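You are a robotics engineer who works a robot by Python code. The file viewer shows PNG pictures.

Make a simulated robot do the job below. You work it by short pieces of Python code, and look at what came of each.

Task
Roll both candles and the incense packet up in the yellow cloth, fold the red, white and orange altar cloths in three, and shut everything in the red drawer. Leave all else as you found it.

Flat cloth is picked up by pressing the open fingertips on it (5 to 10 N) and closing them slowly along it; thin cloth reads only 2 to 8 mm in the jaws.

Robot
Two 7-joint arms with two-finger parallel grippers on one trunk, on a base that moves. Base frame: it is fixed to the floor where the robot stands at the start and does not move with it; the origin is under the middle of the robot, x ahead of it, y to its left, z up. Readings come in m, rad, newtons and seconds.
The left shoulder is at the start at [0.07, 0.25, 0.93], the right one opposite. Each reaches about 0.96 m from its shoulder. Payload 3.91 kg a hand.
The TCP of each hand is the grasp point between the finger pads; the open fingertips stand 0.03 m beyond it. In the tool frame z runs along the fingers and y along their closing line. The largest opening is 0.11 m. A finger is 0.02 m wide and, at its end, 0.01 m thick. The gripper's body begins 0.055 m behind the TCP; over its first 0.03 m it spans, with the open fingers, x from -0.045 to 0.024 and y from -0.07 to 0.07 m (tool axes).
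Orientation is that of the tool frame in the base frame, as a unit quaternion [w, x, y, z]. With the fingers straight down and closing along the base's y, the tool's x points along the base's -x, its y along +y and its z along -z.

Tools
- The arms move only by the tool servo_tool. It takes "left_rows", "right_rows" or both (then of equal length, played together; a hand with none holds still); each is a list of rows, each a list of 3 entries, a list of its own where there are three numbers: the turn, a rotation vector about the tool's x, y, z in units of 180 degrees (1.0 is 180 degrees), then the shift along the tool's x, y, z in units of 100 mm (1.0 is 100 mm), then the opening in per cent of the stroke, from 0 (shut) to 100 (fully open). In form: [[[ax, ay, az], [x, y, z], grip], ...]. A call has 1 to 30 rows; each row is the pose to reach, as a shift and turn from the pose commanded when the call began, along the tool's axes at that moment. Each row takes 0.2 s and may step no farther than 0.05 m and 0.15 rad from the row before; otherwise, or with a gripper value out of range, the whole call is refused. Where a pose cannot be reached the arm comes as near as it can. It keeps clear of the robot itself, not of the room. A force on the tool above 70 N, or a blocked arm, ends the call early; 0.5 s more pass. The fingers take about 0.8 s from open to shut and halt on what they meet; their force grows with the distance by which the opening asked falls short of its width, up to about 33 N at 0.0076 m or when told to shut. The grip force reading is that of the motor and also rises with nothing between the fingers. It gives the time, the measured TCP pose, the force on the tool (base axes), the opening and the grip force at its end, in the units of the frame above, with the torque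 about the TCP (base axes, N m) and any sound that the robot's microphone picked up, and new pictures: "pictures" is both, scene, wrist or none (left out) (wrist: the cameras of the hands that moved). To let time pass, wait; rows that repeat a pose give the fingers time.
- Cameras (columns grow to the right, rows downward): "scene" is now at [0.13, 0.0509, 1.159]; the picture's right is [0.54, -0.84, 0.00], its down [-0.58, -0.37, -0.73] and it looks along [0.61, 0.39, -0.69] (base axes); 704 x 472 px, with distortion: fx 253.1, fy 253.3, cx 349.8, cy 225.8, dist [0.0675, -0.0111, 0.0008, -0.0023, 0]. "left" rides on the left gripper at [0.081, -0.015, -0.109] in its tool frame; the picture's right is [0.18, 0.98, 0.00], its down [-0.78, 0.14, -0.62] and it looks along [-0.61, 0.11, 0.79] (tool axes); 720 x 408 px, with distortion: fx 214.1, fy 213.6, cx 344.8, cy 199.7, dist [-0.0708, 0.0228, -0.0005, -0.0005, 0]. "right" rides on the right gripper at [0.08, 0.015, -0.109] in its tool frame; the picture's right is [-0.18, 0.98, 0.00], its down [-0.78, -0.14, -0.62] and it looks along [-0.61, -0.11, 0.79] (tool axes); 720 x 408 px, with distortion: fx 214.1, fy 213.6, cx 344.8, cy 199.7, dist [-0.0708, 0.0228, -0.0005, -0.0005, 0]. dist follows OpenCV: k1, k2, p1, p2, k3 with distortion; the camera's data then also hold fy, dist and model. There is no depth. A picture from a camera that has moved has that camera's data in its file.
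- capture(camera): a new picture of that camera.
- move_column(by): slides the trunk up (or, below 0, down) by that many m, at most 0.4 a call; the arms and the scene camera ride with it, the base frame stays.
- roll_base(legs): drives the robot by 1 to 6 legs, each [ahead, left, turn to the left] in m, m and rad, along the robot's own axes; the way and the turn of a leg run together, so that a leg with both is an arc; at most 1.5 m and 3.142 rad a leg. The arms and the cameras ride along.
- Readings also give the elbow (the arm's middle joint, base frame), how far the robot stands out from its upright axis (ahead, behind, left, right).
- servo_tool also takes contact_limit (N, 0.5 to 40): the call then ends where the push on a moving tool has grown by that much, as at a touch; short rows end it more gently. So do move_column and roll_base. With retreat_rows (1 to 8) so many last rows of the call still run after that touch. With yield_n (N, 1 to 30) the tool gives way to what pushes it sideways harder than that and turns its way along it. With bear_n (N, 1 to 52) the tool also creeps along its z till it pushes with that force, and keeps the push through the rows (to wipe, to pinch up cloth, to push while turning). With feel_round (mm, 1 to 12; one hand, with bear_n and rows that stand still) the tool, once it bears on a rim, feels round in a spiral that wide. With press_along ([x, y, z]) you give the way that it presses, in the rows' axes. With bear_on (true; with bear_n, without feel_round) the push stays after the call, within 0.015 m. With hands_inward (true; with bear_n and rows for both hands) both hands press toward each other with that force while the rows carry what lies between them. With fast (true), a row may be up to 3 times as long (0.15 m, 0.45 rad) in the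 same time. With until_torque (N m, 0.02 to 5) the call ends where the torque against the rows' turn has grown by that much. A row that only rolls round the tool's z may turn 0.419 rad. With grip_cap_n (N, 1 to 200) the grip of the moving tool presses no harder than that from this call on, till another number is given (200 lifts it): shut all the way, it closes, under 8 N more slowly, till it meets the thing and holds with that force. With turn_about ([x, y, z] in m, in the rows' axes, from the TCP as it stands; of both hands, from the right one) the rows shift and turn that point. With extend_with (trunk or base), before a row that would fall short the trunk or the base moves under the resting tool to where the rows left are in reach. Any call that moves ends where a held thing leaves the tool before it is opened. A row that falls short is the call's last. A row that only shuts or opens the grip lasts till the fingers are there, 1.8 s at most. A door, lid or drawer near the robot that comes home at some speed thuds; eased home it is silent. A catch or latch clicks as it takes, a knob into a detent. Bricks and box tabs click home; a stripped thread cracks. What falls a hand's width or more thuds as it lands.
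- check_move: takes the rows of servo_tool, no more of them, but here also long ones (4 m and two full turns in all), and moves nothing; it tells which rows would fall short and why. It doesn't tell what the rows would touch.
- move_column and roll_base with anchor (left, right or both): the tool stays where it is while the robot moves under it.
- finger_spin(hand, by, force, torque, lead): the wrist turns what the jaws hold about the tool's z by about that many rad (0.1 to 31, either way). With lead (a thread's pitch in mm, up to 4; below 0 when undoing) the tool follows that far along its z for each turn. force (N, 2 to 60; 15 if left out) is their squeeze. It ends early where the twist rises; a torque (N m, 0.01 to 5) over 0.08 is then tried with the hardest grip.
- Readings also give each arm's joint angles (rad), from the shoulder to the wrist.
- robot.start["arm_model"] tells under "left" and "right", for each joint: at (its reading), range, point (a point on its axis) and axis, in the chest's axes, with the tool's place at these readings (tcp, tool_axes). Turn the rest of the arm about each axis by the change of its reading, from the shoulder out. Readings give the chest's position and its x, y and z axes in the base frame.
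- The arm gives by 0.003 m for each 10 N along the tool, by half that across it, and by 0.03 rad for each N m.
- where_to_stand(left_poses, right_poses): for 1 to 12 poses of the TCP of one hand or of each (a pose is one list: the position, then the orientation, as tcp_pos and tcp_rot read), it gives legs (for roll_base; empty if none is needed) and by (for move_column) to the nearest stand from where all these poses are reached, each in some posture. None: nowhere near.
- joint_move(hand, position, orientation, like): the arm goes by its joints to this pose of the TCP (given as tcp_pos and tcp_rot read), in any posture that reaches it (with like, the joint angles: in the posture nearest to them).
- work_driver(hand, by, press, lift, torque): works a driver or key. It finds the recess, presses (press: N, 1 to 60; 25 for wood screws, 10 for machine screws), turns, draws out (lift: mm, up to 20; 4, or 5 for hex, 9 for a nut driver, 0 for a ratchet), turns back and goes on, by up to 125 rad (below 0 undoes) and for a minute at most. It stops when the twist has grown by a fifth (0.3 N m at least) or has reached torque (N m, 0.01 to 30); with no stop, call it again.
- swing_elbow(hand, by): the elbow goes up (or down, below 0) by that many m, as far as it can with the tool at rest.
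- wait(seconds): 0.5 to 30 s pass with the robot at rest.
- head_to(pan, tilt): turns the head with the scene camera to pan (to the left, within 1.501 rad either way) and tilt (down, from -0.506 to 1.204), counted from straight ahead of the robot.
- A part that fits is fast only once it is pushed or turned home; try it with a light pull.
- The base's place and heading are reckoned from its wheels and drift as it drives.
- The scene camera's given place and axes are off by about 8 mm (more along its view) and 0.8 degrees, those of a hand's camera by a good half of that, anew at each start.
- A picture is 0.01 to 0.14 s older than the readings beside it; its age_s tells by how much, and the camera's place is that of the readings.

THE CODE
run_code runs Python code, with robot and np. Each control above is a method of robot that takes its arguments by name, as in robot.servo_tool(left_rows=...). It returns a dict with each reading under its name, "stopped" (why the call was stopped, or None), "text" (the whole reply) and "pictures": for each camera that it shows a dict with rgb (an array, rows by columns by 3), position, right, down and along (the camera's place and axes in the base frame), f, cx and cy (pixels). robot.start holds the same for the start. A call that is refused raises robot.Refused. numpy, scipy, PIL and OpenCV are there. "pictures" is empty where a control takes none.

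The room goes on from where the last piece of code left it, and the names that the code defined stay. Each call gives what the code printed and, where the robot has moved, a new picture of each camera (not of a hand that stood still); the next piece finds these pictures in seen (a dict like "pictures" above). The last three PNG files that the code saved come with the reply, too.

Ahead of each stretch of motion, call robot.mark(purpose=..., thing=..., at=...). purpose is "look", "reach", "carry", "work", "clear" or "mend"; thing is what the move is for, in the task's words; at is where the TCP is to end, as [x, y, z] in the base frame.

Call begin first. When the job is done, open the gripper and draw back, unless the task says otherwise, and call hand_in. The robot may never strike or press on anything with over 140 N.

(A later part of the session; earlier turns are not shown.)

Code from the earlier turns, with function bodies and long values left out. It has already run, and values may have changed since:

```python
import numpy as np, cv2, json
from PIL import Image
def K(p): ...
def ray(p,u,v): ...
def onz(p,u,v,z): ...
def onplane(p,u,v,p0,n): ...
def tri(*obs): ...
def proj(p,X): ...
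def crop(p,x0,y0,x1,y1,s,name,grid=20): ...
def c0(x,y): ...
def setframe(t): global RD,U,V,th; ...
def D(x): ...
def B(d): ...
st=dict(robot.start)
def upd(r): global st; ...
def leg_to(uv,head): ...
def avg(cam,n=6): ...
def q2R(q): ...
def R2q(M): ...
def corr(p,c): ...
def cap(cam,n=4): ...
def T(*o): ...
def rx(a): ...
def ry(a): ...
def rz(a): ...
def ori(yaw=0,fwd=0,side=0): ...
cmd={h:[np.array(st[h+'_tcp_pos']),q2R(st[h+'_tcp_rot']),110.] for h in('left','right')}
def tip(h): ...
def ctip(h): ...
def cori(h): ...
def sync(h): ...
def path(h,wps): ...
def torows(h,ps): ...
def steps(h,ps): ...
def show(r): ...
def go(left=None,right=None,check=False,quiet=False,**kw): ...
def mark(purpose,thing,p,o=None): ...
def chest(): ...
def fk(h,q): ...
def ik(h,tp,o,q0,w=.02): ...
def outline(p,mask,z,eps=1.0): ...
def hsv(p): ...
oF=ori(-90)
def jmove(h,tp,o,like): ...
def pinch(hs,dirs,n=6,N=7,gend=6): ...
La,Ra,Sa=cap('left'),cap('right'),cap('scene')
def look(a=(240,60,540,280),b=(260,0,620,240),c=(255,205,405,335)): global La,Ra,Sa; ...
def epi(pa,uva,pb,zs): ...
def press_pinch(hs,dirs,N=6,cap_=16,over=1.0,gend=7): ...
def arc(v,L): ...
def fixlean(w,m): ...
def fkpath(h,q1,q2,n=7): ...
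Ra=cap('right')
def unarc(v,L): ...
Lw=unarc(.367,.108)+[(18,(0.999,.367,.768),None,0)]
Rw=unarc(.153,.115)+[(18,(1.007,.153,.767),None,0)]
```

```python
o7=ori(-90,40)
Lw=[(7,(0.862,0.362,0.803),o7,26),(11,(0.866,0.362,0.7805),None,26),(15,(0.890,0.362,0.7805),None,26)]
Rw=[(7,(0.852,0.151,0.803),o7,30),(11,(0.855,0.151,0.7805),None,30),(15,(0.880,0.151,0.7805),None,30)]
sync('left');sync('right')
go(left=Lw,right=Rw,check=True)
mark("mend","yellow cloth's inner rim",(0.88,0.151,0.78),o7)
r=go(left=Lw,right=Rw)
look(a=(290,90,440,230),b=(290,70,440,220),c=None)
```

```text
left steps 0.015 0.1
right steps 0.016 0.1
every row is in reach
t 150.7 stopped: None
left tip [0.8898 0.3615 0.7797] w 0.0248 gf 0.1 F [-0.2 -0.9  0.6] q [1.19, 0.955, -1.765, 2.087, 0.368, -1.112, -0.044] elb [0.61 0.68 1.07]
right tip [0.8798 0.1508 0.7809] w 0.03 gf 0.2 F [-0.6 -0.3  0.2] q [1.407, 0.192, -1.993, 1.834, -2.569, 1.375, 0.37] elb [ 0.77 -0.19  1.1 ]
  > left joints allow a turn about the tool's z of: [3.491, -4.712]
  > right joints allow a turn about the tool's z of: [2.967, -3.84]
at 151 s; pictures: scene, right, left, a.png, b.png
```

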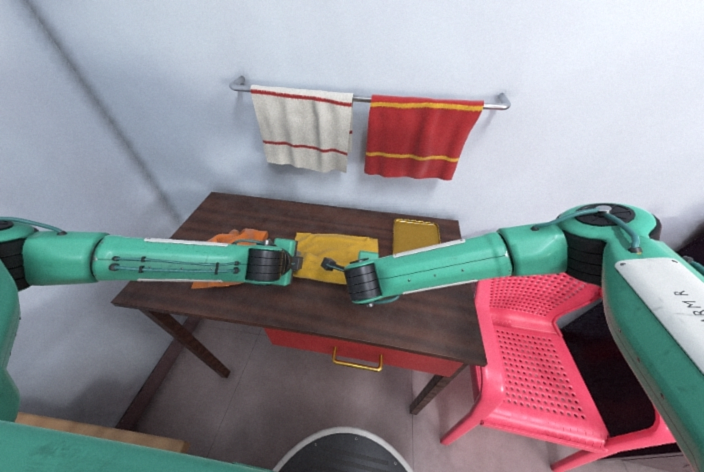

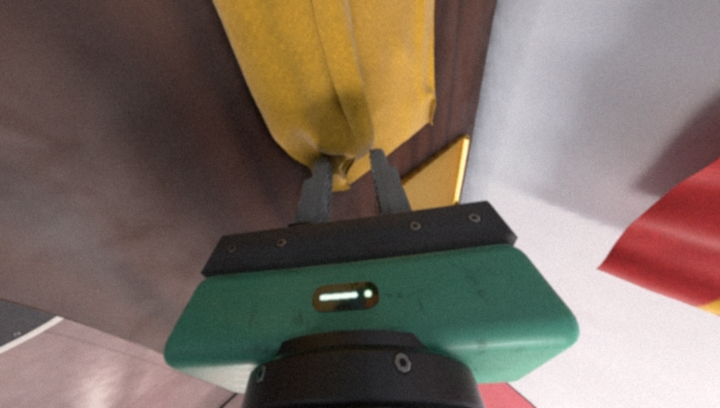

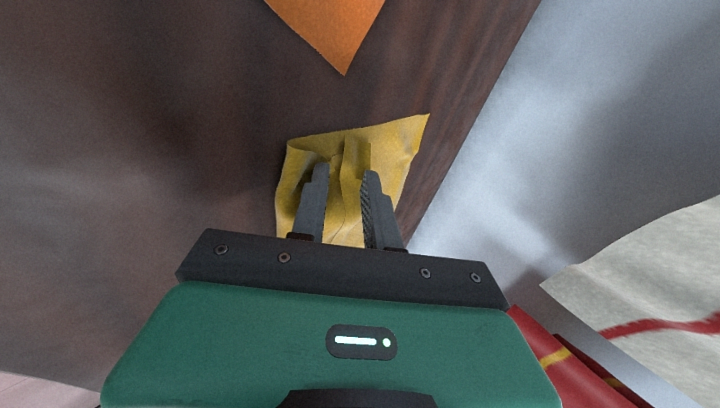

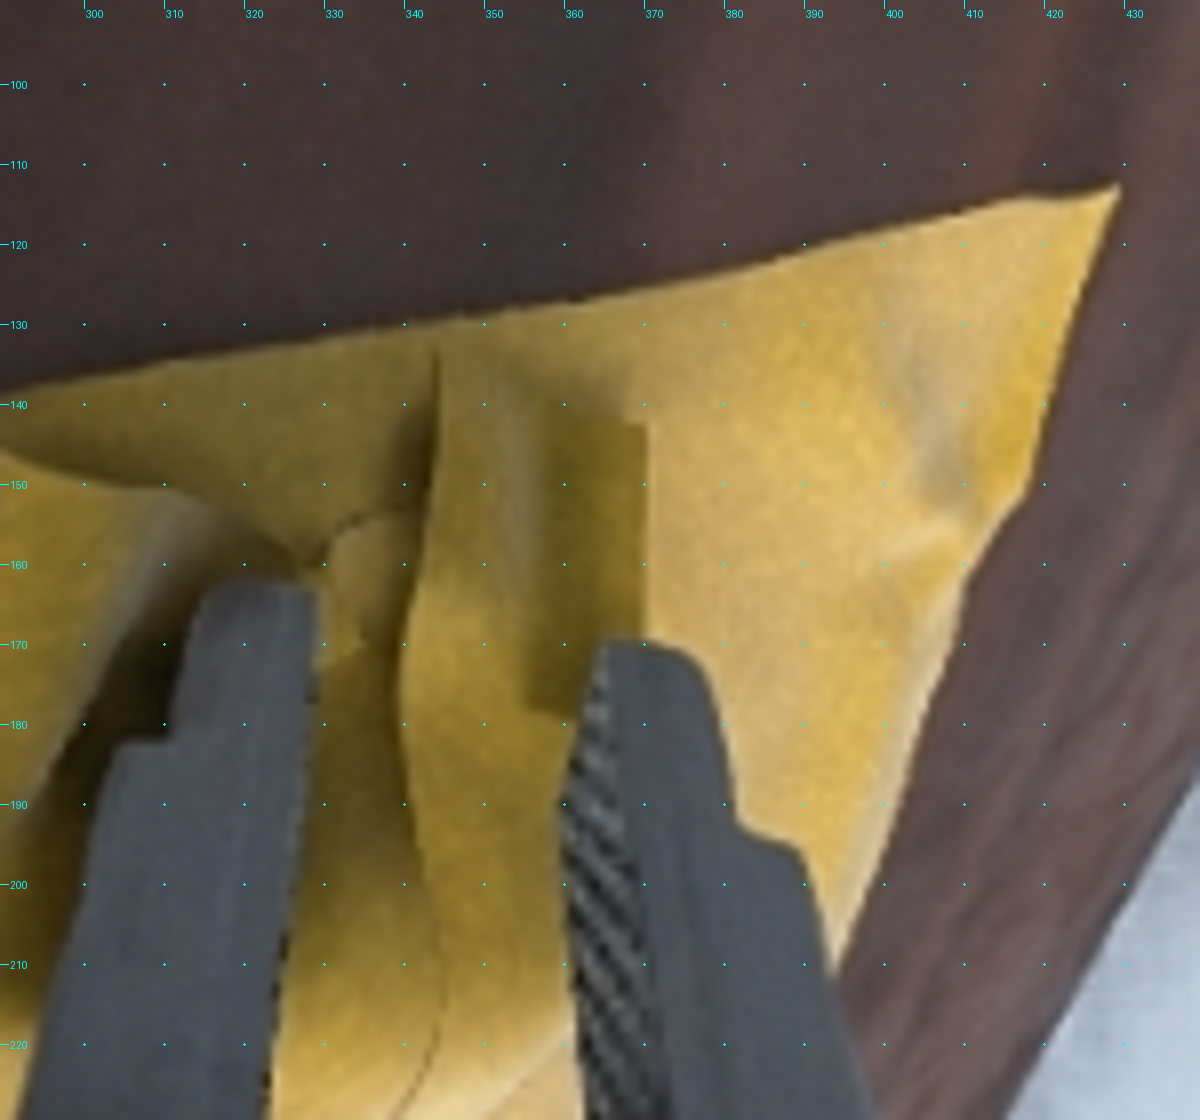

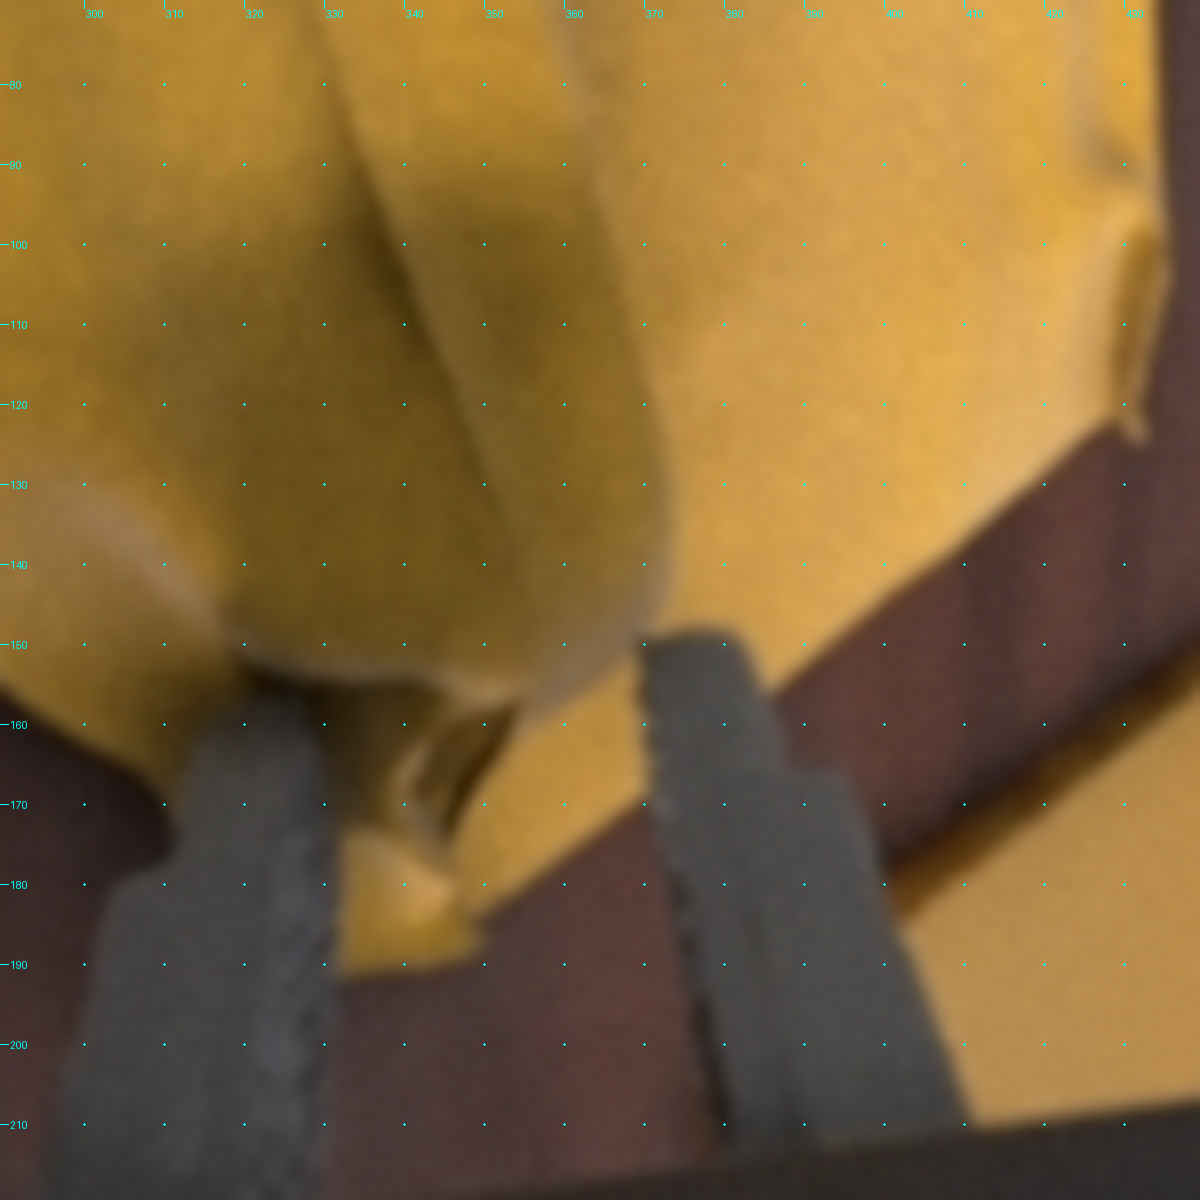

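```python
Lw=[(3,(0.886,0.362,0.797),None,24),(10,(0.878,0.36,0.806),oF,4)]
Rw=[(3,(0.876,0.153,0.80),None,28),(10,(0.866,0.185,0.812),oF,4)]
go(left=Lw,right=Rw,check=True)
mark("mend","yellow cloth's inner rim",(0.866,0.185,0.79),oF)
r=go(left=Lw,right=Rw)
look(a=(280,80,430,230),b=(280,20,430,200))
```

```text
left steps 0.008 0.1
right steps 0.009 0.1
every row is in reach
t 153.3 stopped: None
left tip [0.879  0.3592 0.8061] w 0.003 gf 0.0 F [-0.3 -0.1  0. ] q [1.388, 0.833, -1.698, 1.798, 1.389, -1.335, -0.569] elb [0.66 0.65 1.12]
right tip [0.8653 0.1855 0.8125] w 0.0059 gf 0.1 F [-0.4  0.1 -0.2] q [1.414, 0.147, -1.721, 1.504, -1.71, 1.384, -0.194] elb [ 0.77 -0.17  1.1 ]
  > left joints allow a turn about the tool's z of: [2.443, -3.665]
  > right joints allow a turn about the tool's z of: [3.491, -2.793]
at 153 s; pictures: scene, right, left, a.png, b.png, c.png
```

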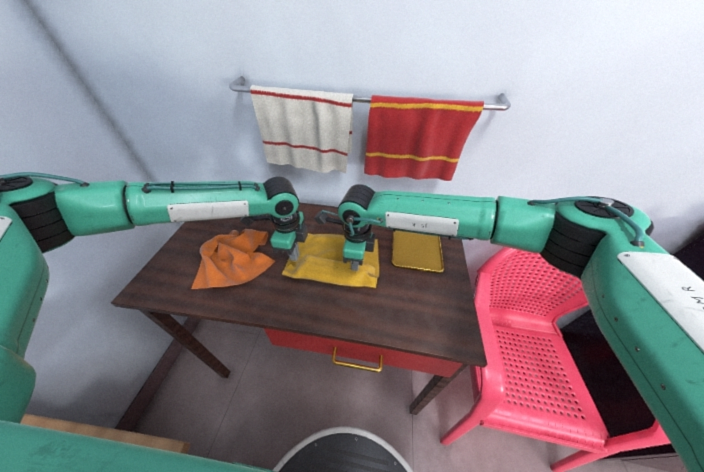

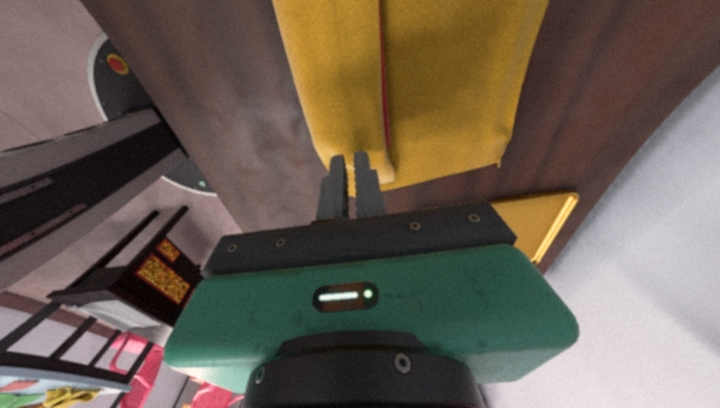

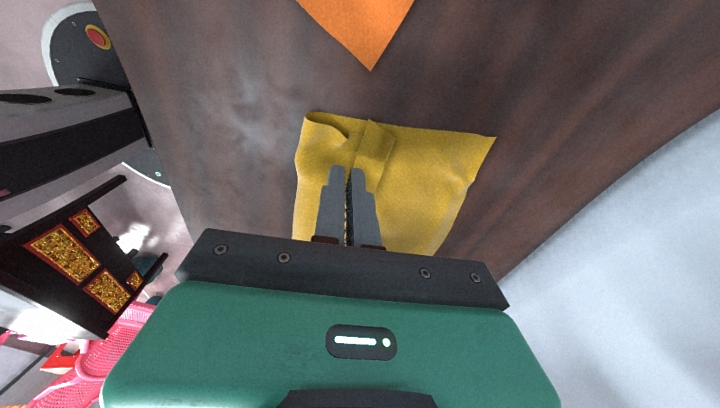

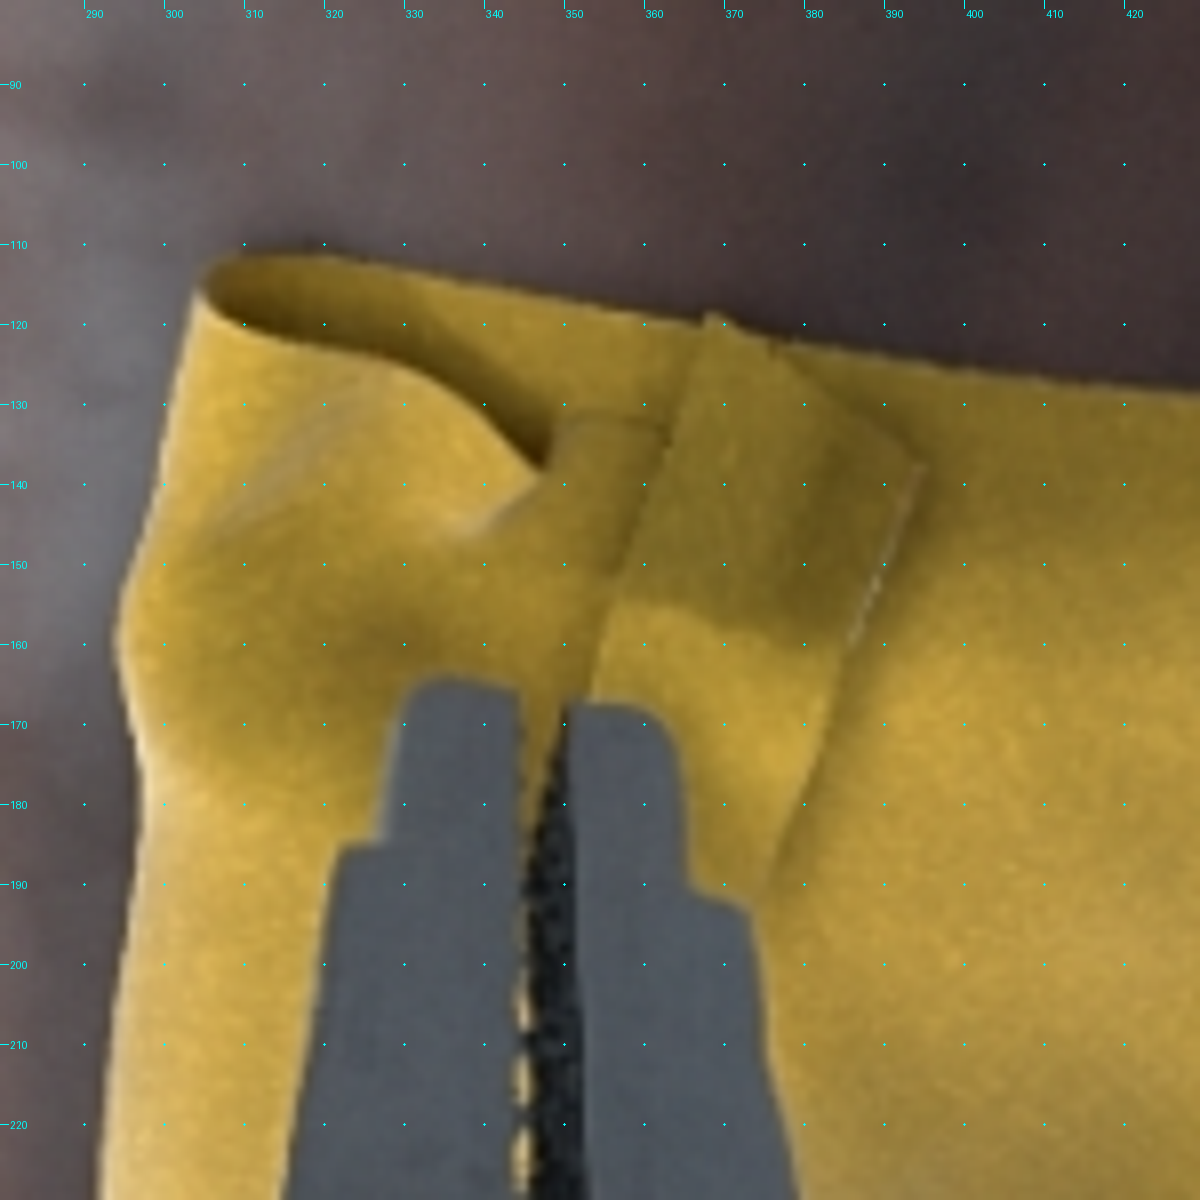

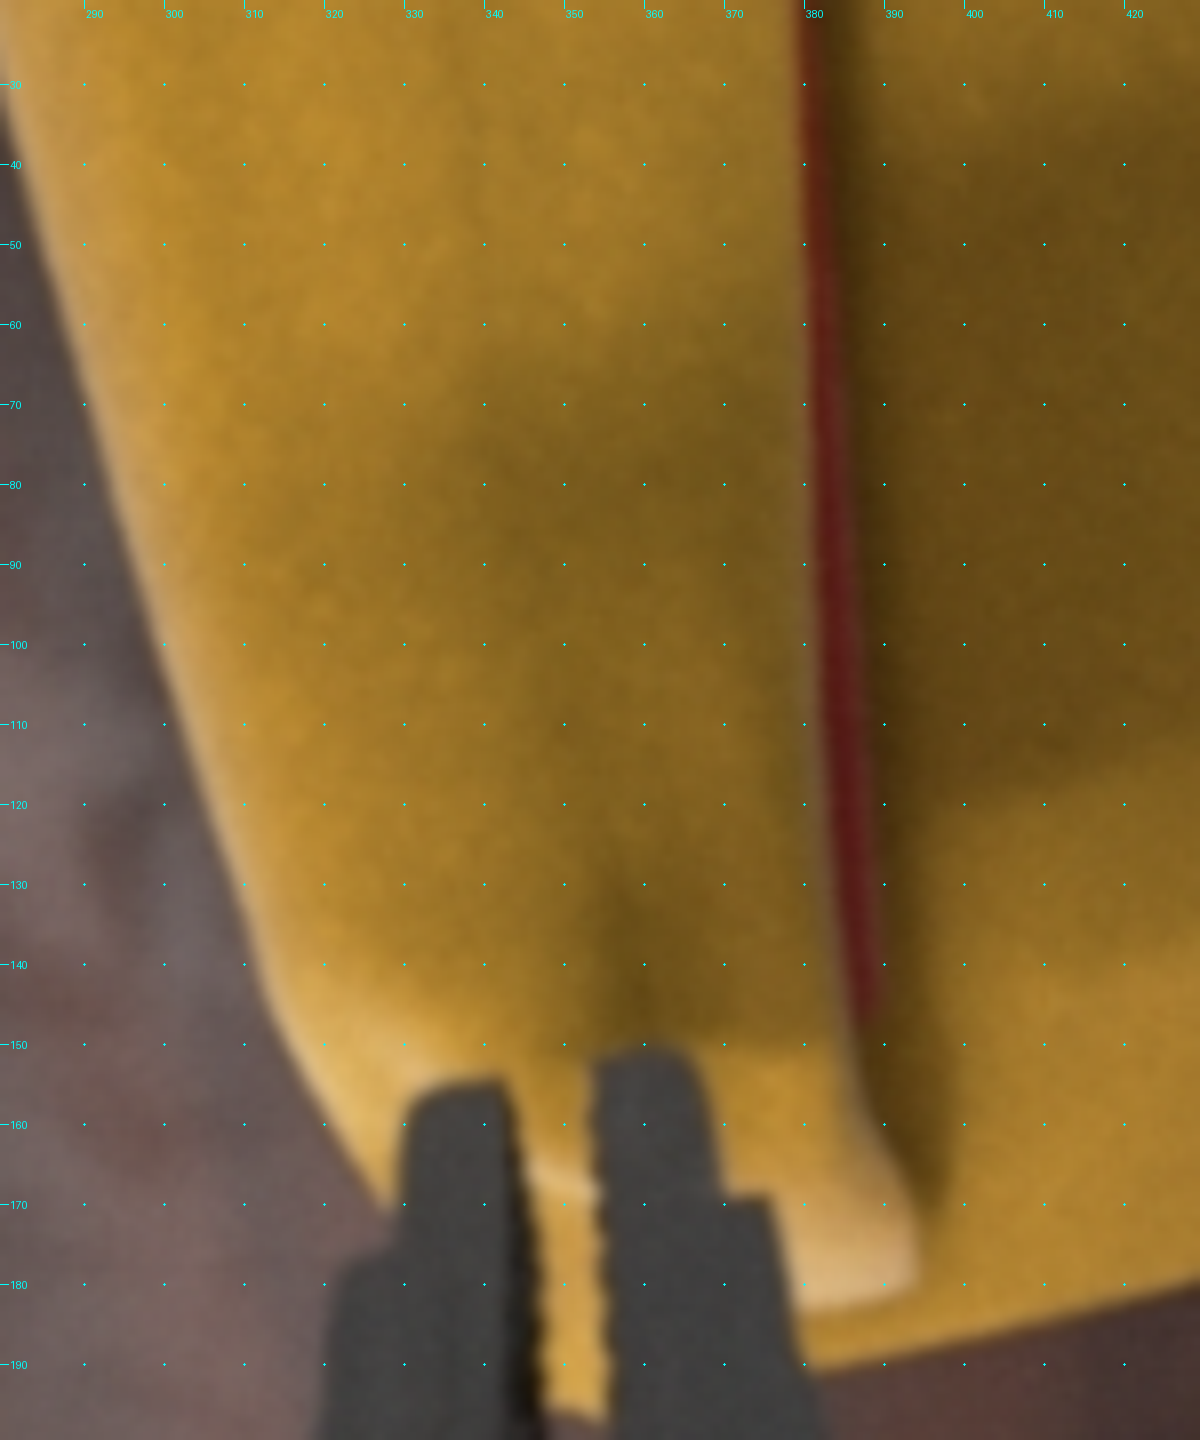

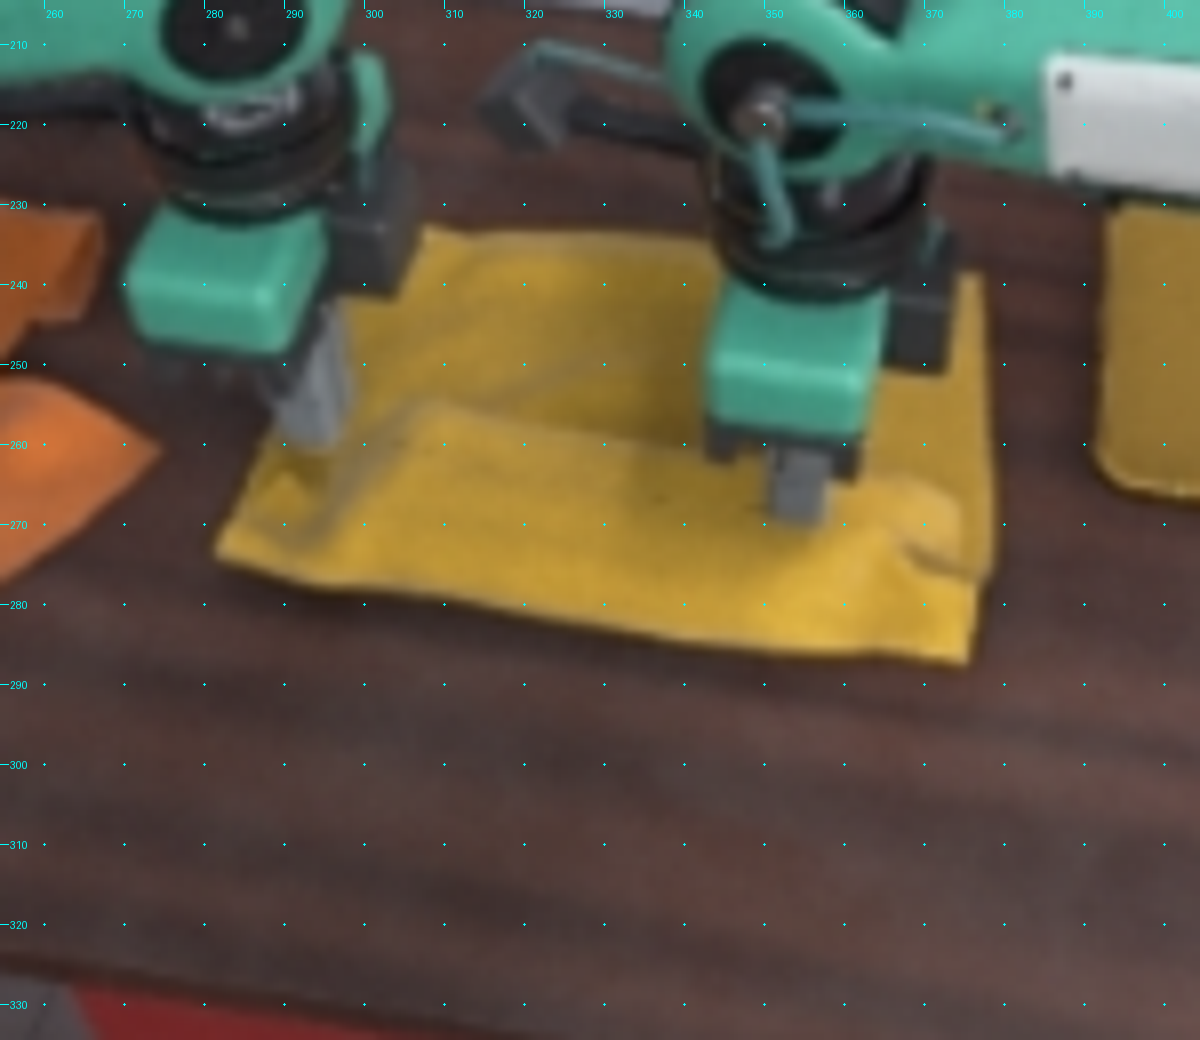

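```python
def enh(p,bx,s,name,sig=6,gain=6):
    g=p['rgb'].astype(float).mean(2);e=np.clip(128+gain*(cv2.GaussianBlur(g,(0,0),.8)-cv2.GaussianBlur(g,(0,0),sig)),0,255).astype(np.uint8)
    q=dict(p);q['rgb']=np.stack([e]*3,2);crop(q,*bx,s,name,10)
Ra=cap('right',16);enh(Ra,(270,0,420,200),6,'b.png',4,14)
print([D(onz(La,*uv,.770)).round(3) for uv in [(368,119),(358,150),(353,167),(395,137),(385,162)]])
```

```text
[array([0.893, 0.393, 0.77 ]), array([0.891, 0.365, 0.77 ]), array([0.89 , 0.348, 0.77 ]), array([0.919, 0.382, 0.77 ]), array([0.918, 0.358, 0.77 ])]
at 153 s; pictures: b.png
```

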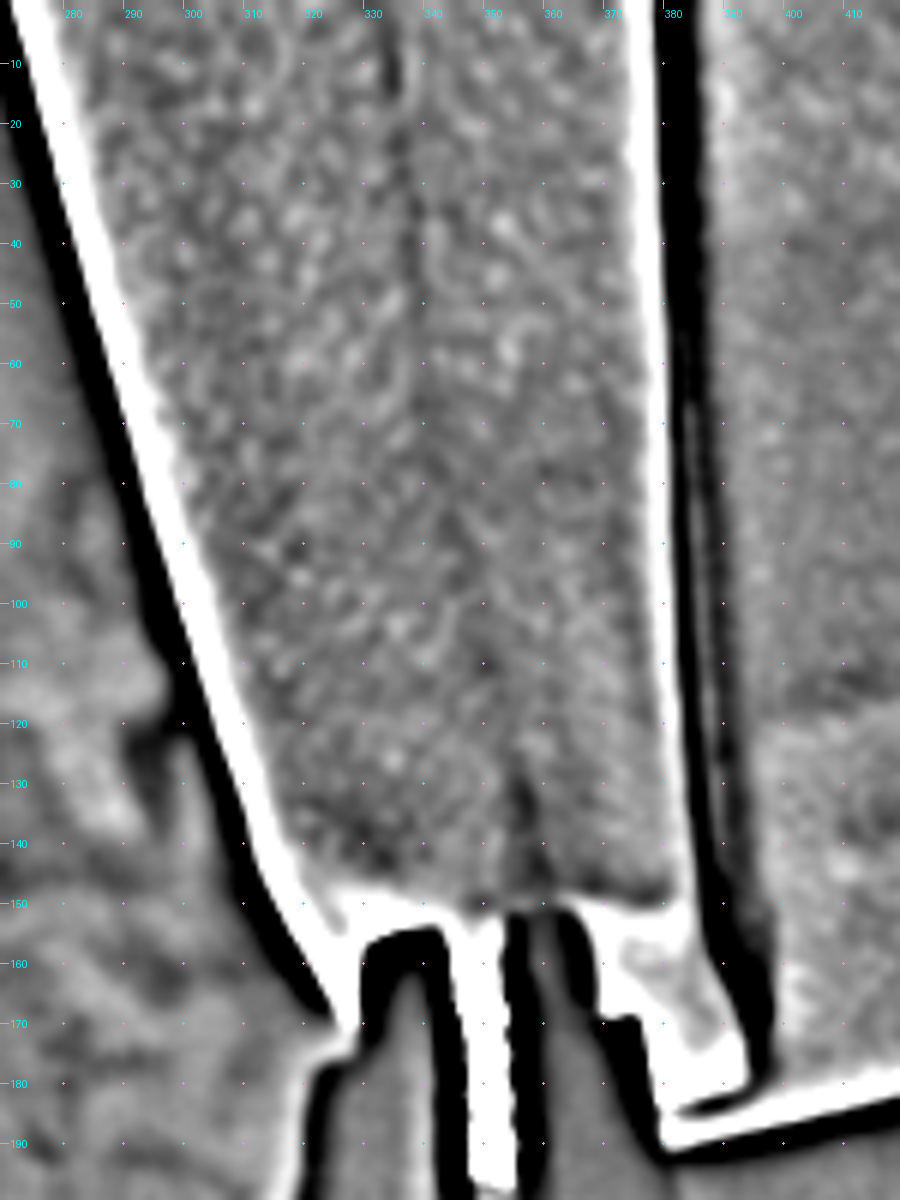

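```python
sync('left');cmd['left'][2]=4
mark("mend","yellow cloth's inner rim",(0.915,0.364,0.766),oF)
go(left=[(6,(0.890,0.364,0.769),oF,6)],quiet=True)
p=ctip('left')
r=go(left=[(3,None,None,6),(12,p+[0.026,0,0],None,58)],bear_n=3,grip_cap_n=30)
look(a=(260,80,460,230),b=(280,20,430,200))
```

```text
t 162.6 stopped: None
left tip [0.9153 0.3642 0.7654] w 0.0585 gf 0.0 F [-0.5 -0.2  3.3] q [1.326, 0.761, -1.696, 1.627, 1.367, -1.29, -0.665] elb [0.68 0.63 1.1 ]
right tip [0.8655 0.1848 0.8128] w 0.0044 gf 0.1 F [-0.2  0.2 -0.2] q [1.414, 0.148, -1.721, 1.506, -1.714, 1.382, -0.194] elb [ 0.77 -0.17  1.1 ]
  > left joints allow a turn about the tool's z of: [2.269, -3.665]
at 163 s; pictures: scene, left, a.png, b.png, c.png
```

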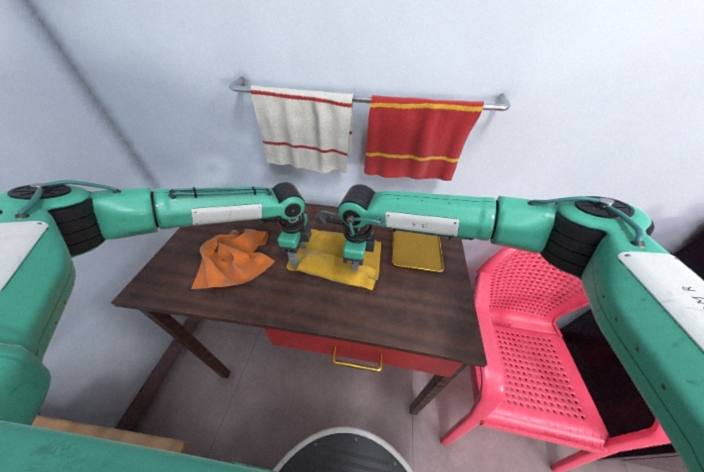

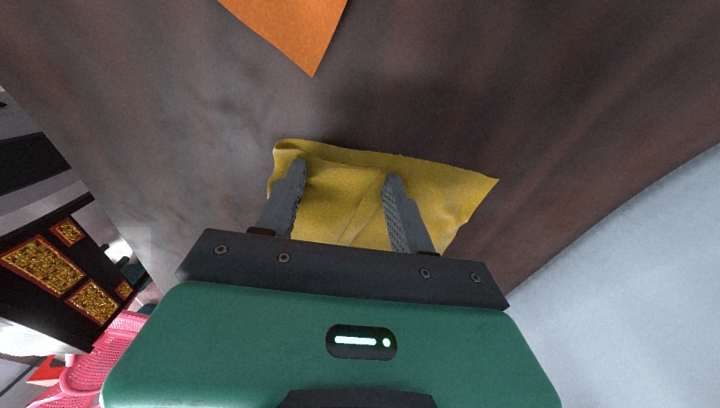

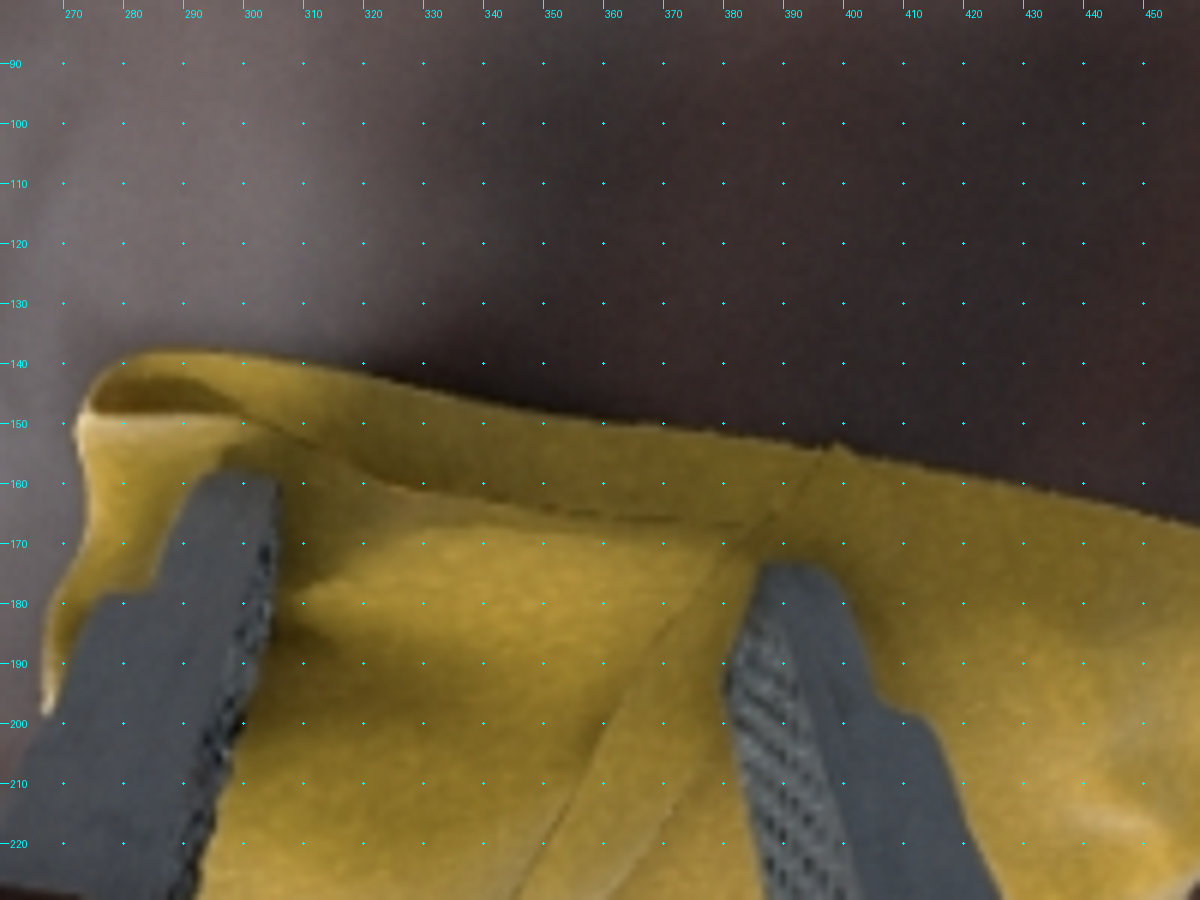

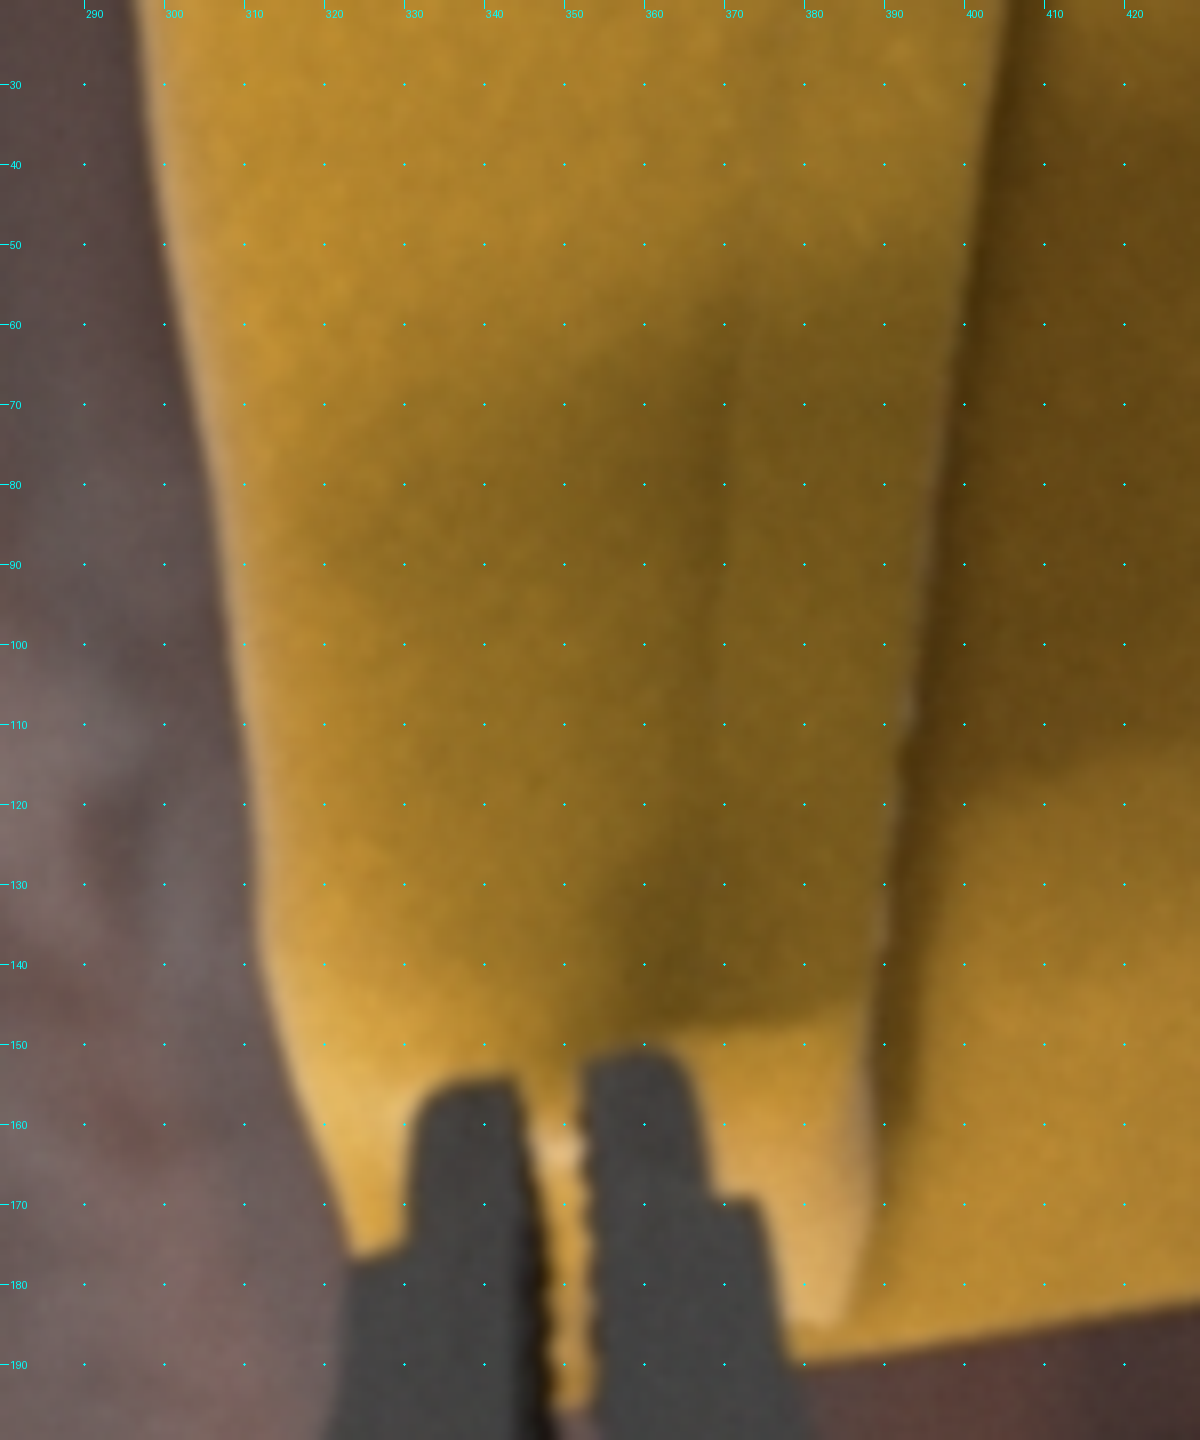

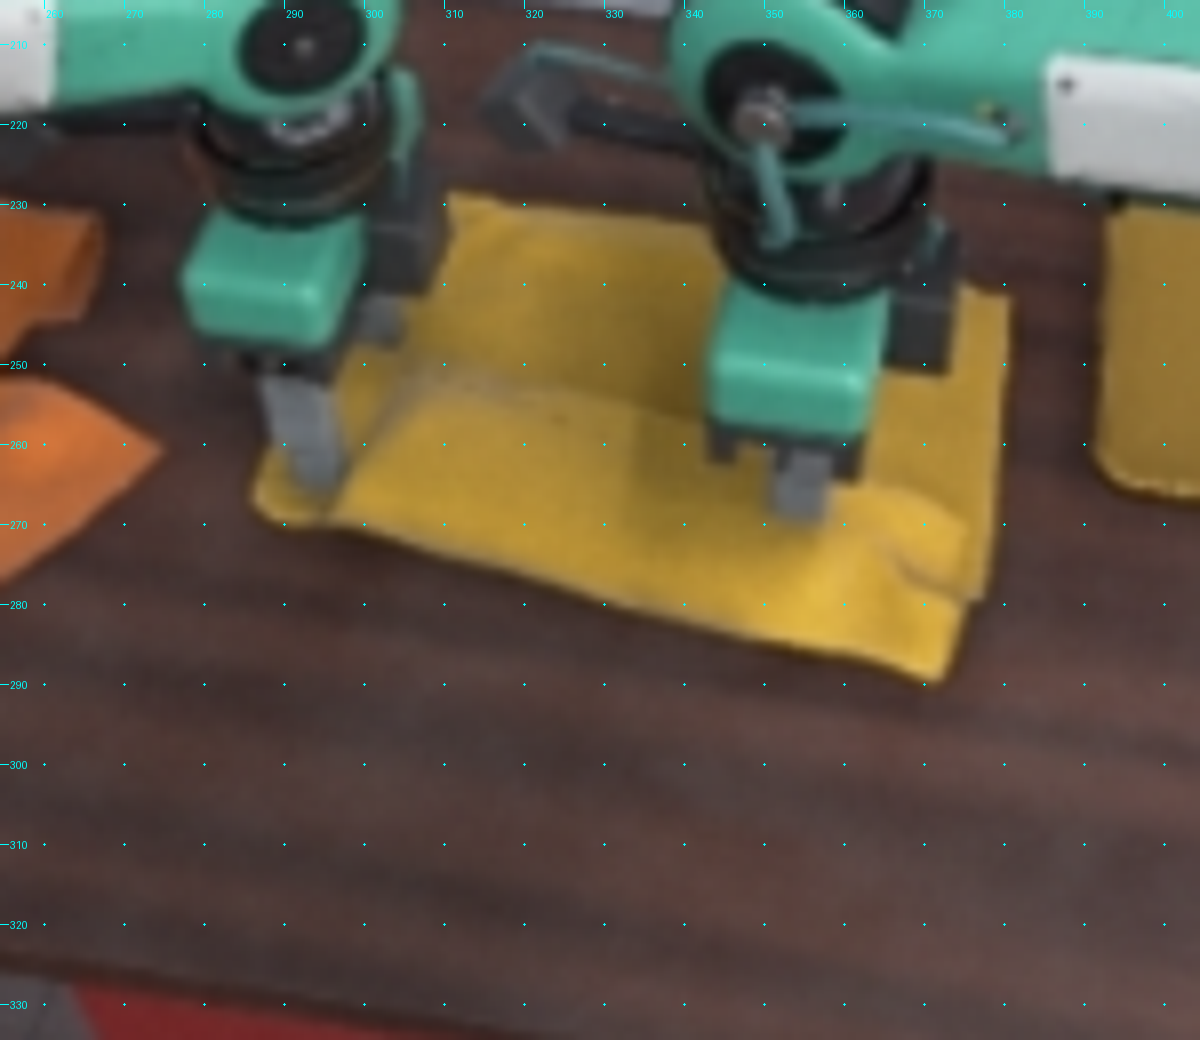

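```python
print(D(st['left_ft_torque']),D(st['left_force']),cori('left')[:,2])
Image.fromarray(La['rgb'][120:260,250:510]).resize((1300,700),Image.BICUBIC).save('a.png');enh(La,(260,130,510,260),5,'c.png',4,10)
enh(cap('right',16),(270,0,440,200),6,'b.png',4,14)
```

```text
[-0.0177 -0.0573 -0.01  ] [-0.4706 -0.169   3.3   ] [ 0.  0. -1.]
at 163 s; pictures: a.png, c.png, b.png
```

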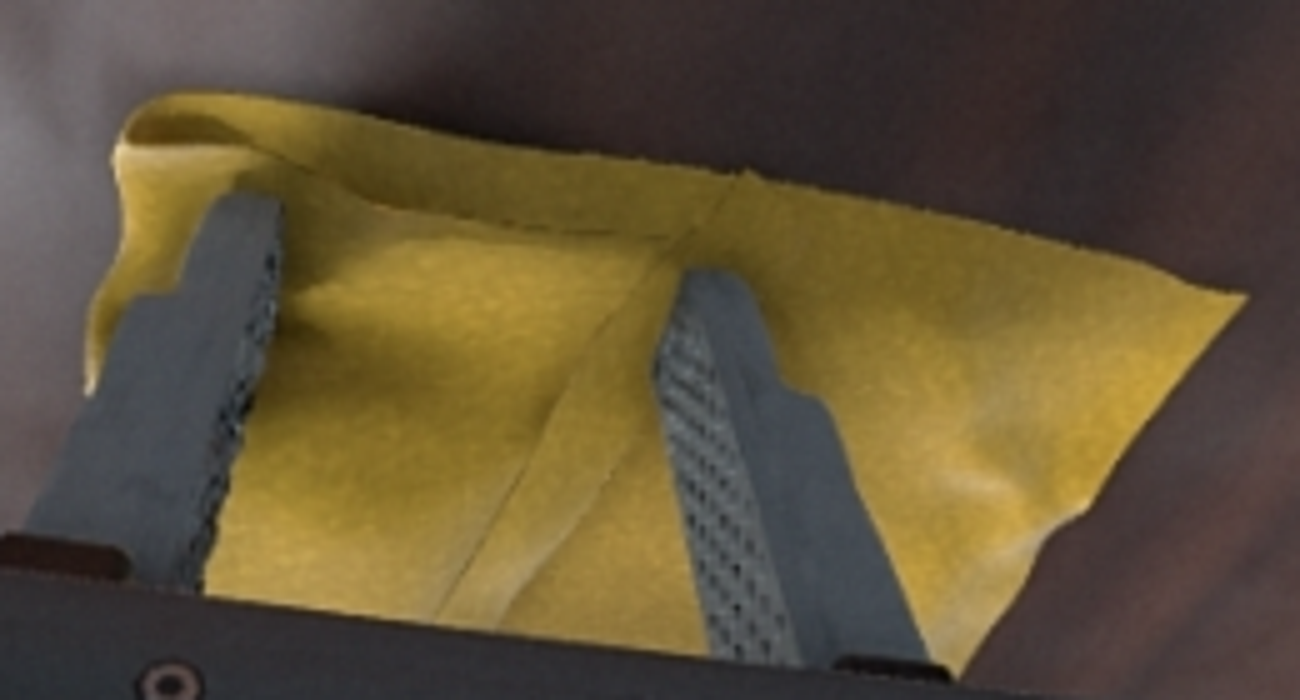

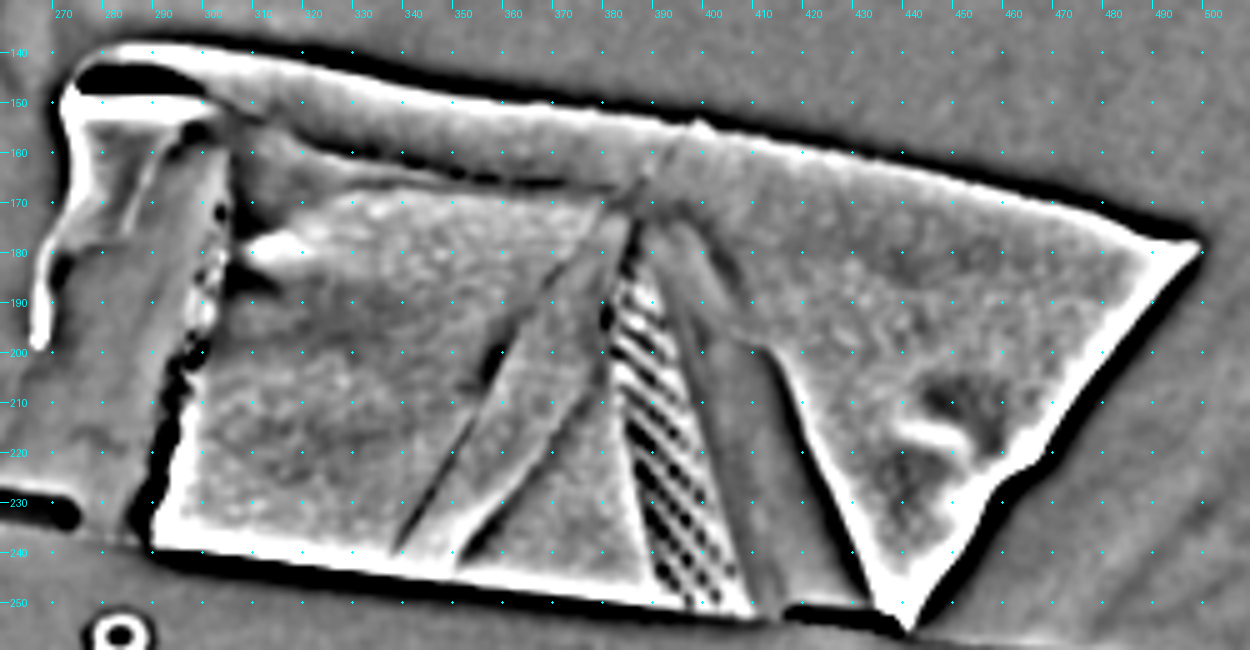

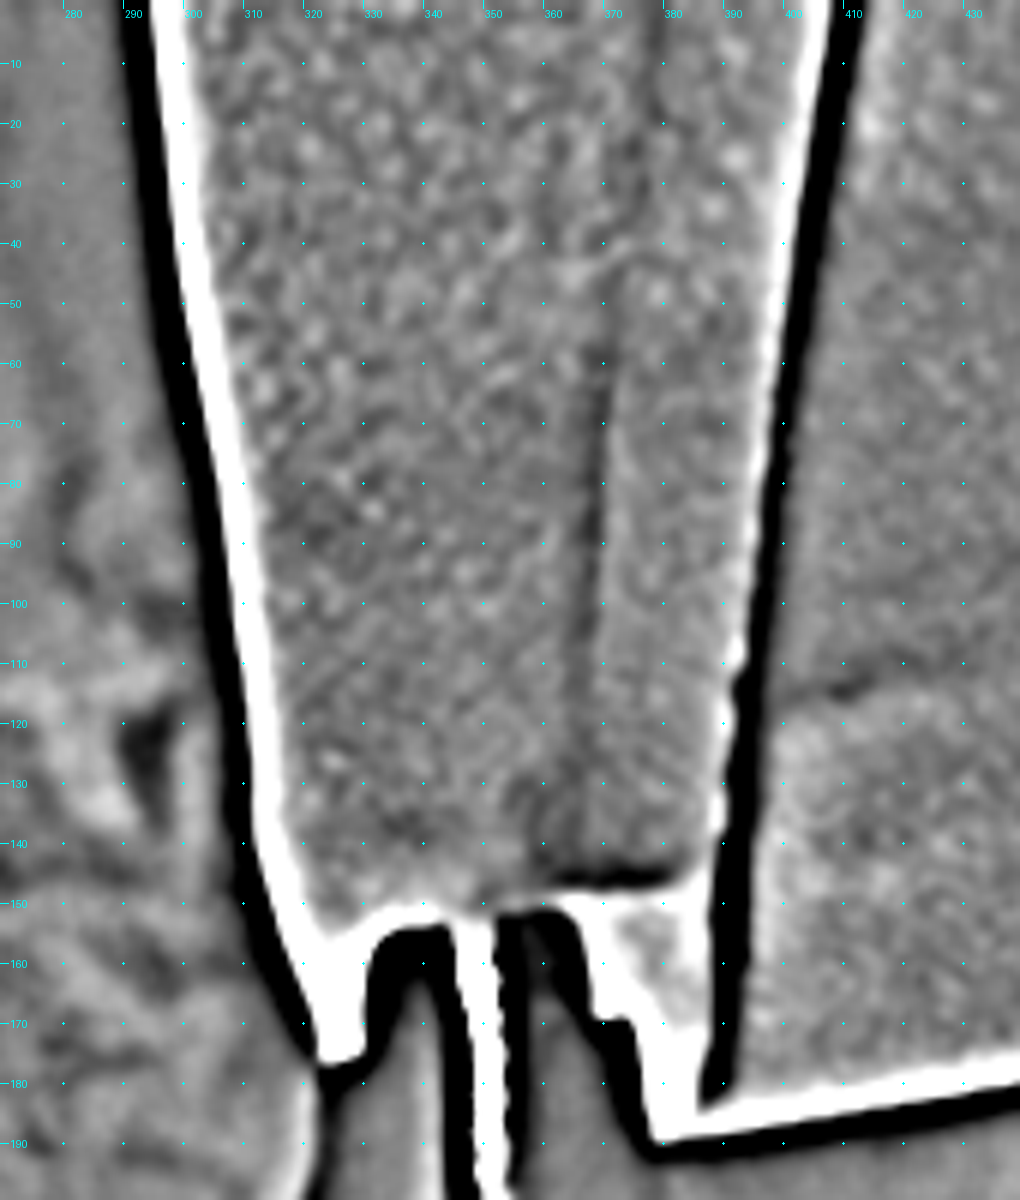

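```python
print([D(onz(La,*uv,.766)).round(3) for uv in [(398,153),(385,168),(370,184),(360,202),(378,205)]])
Lw=[(3,(0.917,0.364,0.785),None,58),(7,(0.922,0.36,0.79),None,12)]
Rw=[(7,(0.868,0.147,0.80),oF,12)]
r=go(left=Lw,right=Rw)
look(a=(280,90,430,230),b=(280,60,430,220))
```

```text
[array([0.95 , 0.389, 0.766]), array([0.945, 0.376, 0.766]), array([0.937, 0.36 , 0.766]), array([0.934, 0.342, 0.766]), array([0.949, 0.341, 0.766])]
t 164.5 stopped: None
left tip [0.9218 0.3601 0.7897] w 0.0126 gf 0.0 F [-0.2 -0.2  0.5] q [1.358, 0.756, -1.676, 1.634, 1.388, -1.333, -0.66] elb [0.68 0.63 1.1 ]
right tip [0.8676 0.1467 0.8007] w 0.0122 gf 0.1 F [-0.4  0.   0.2] q [1.403, 0.234, -1.737, 1.562, -1.731, 1.363, -0.216] elb [ 0.77 -0.2   1.1 ]
  > left joints allow a turn about the tool's z of: [2.269, -3.665]
  > right joints allow a turn about the tool's z of: [3.316, -2.793]
at 164 s; pictures: scene, right, left, a.png, b.png, c.png
```

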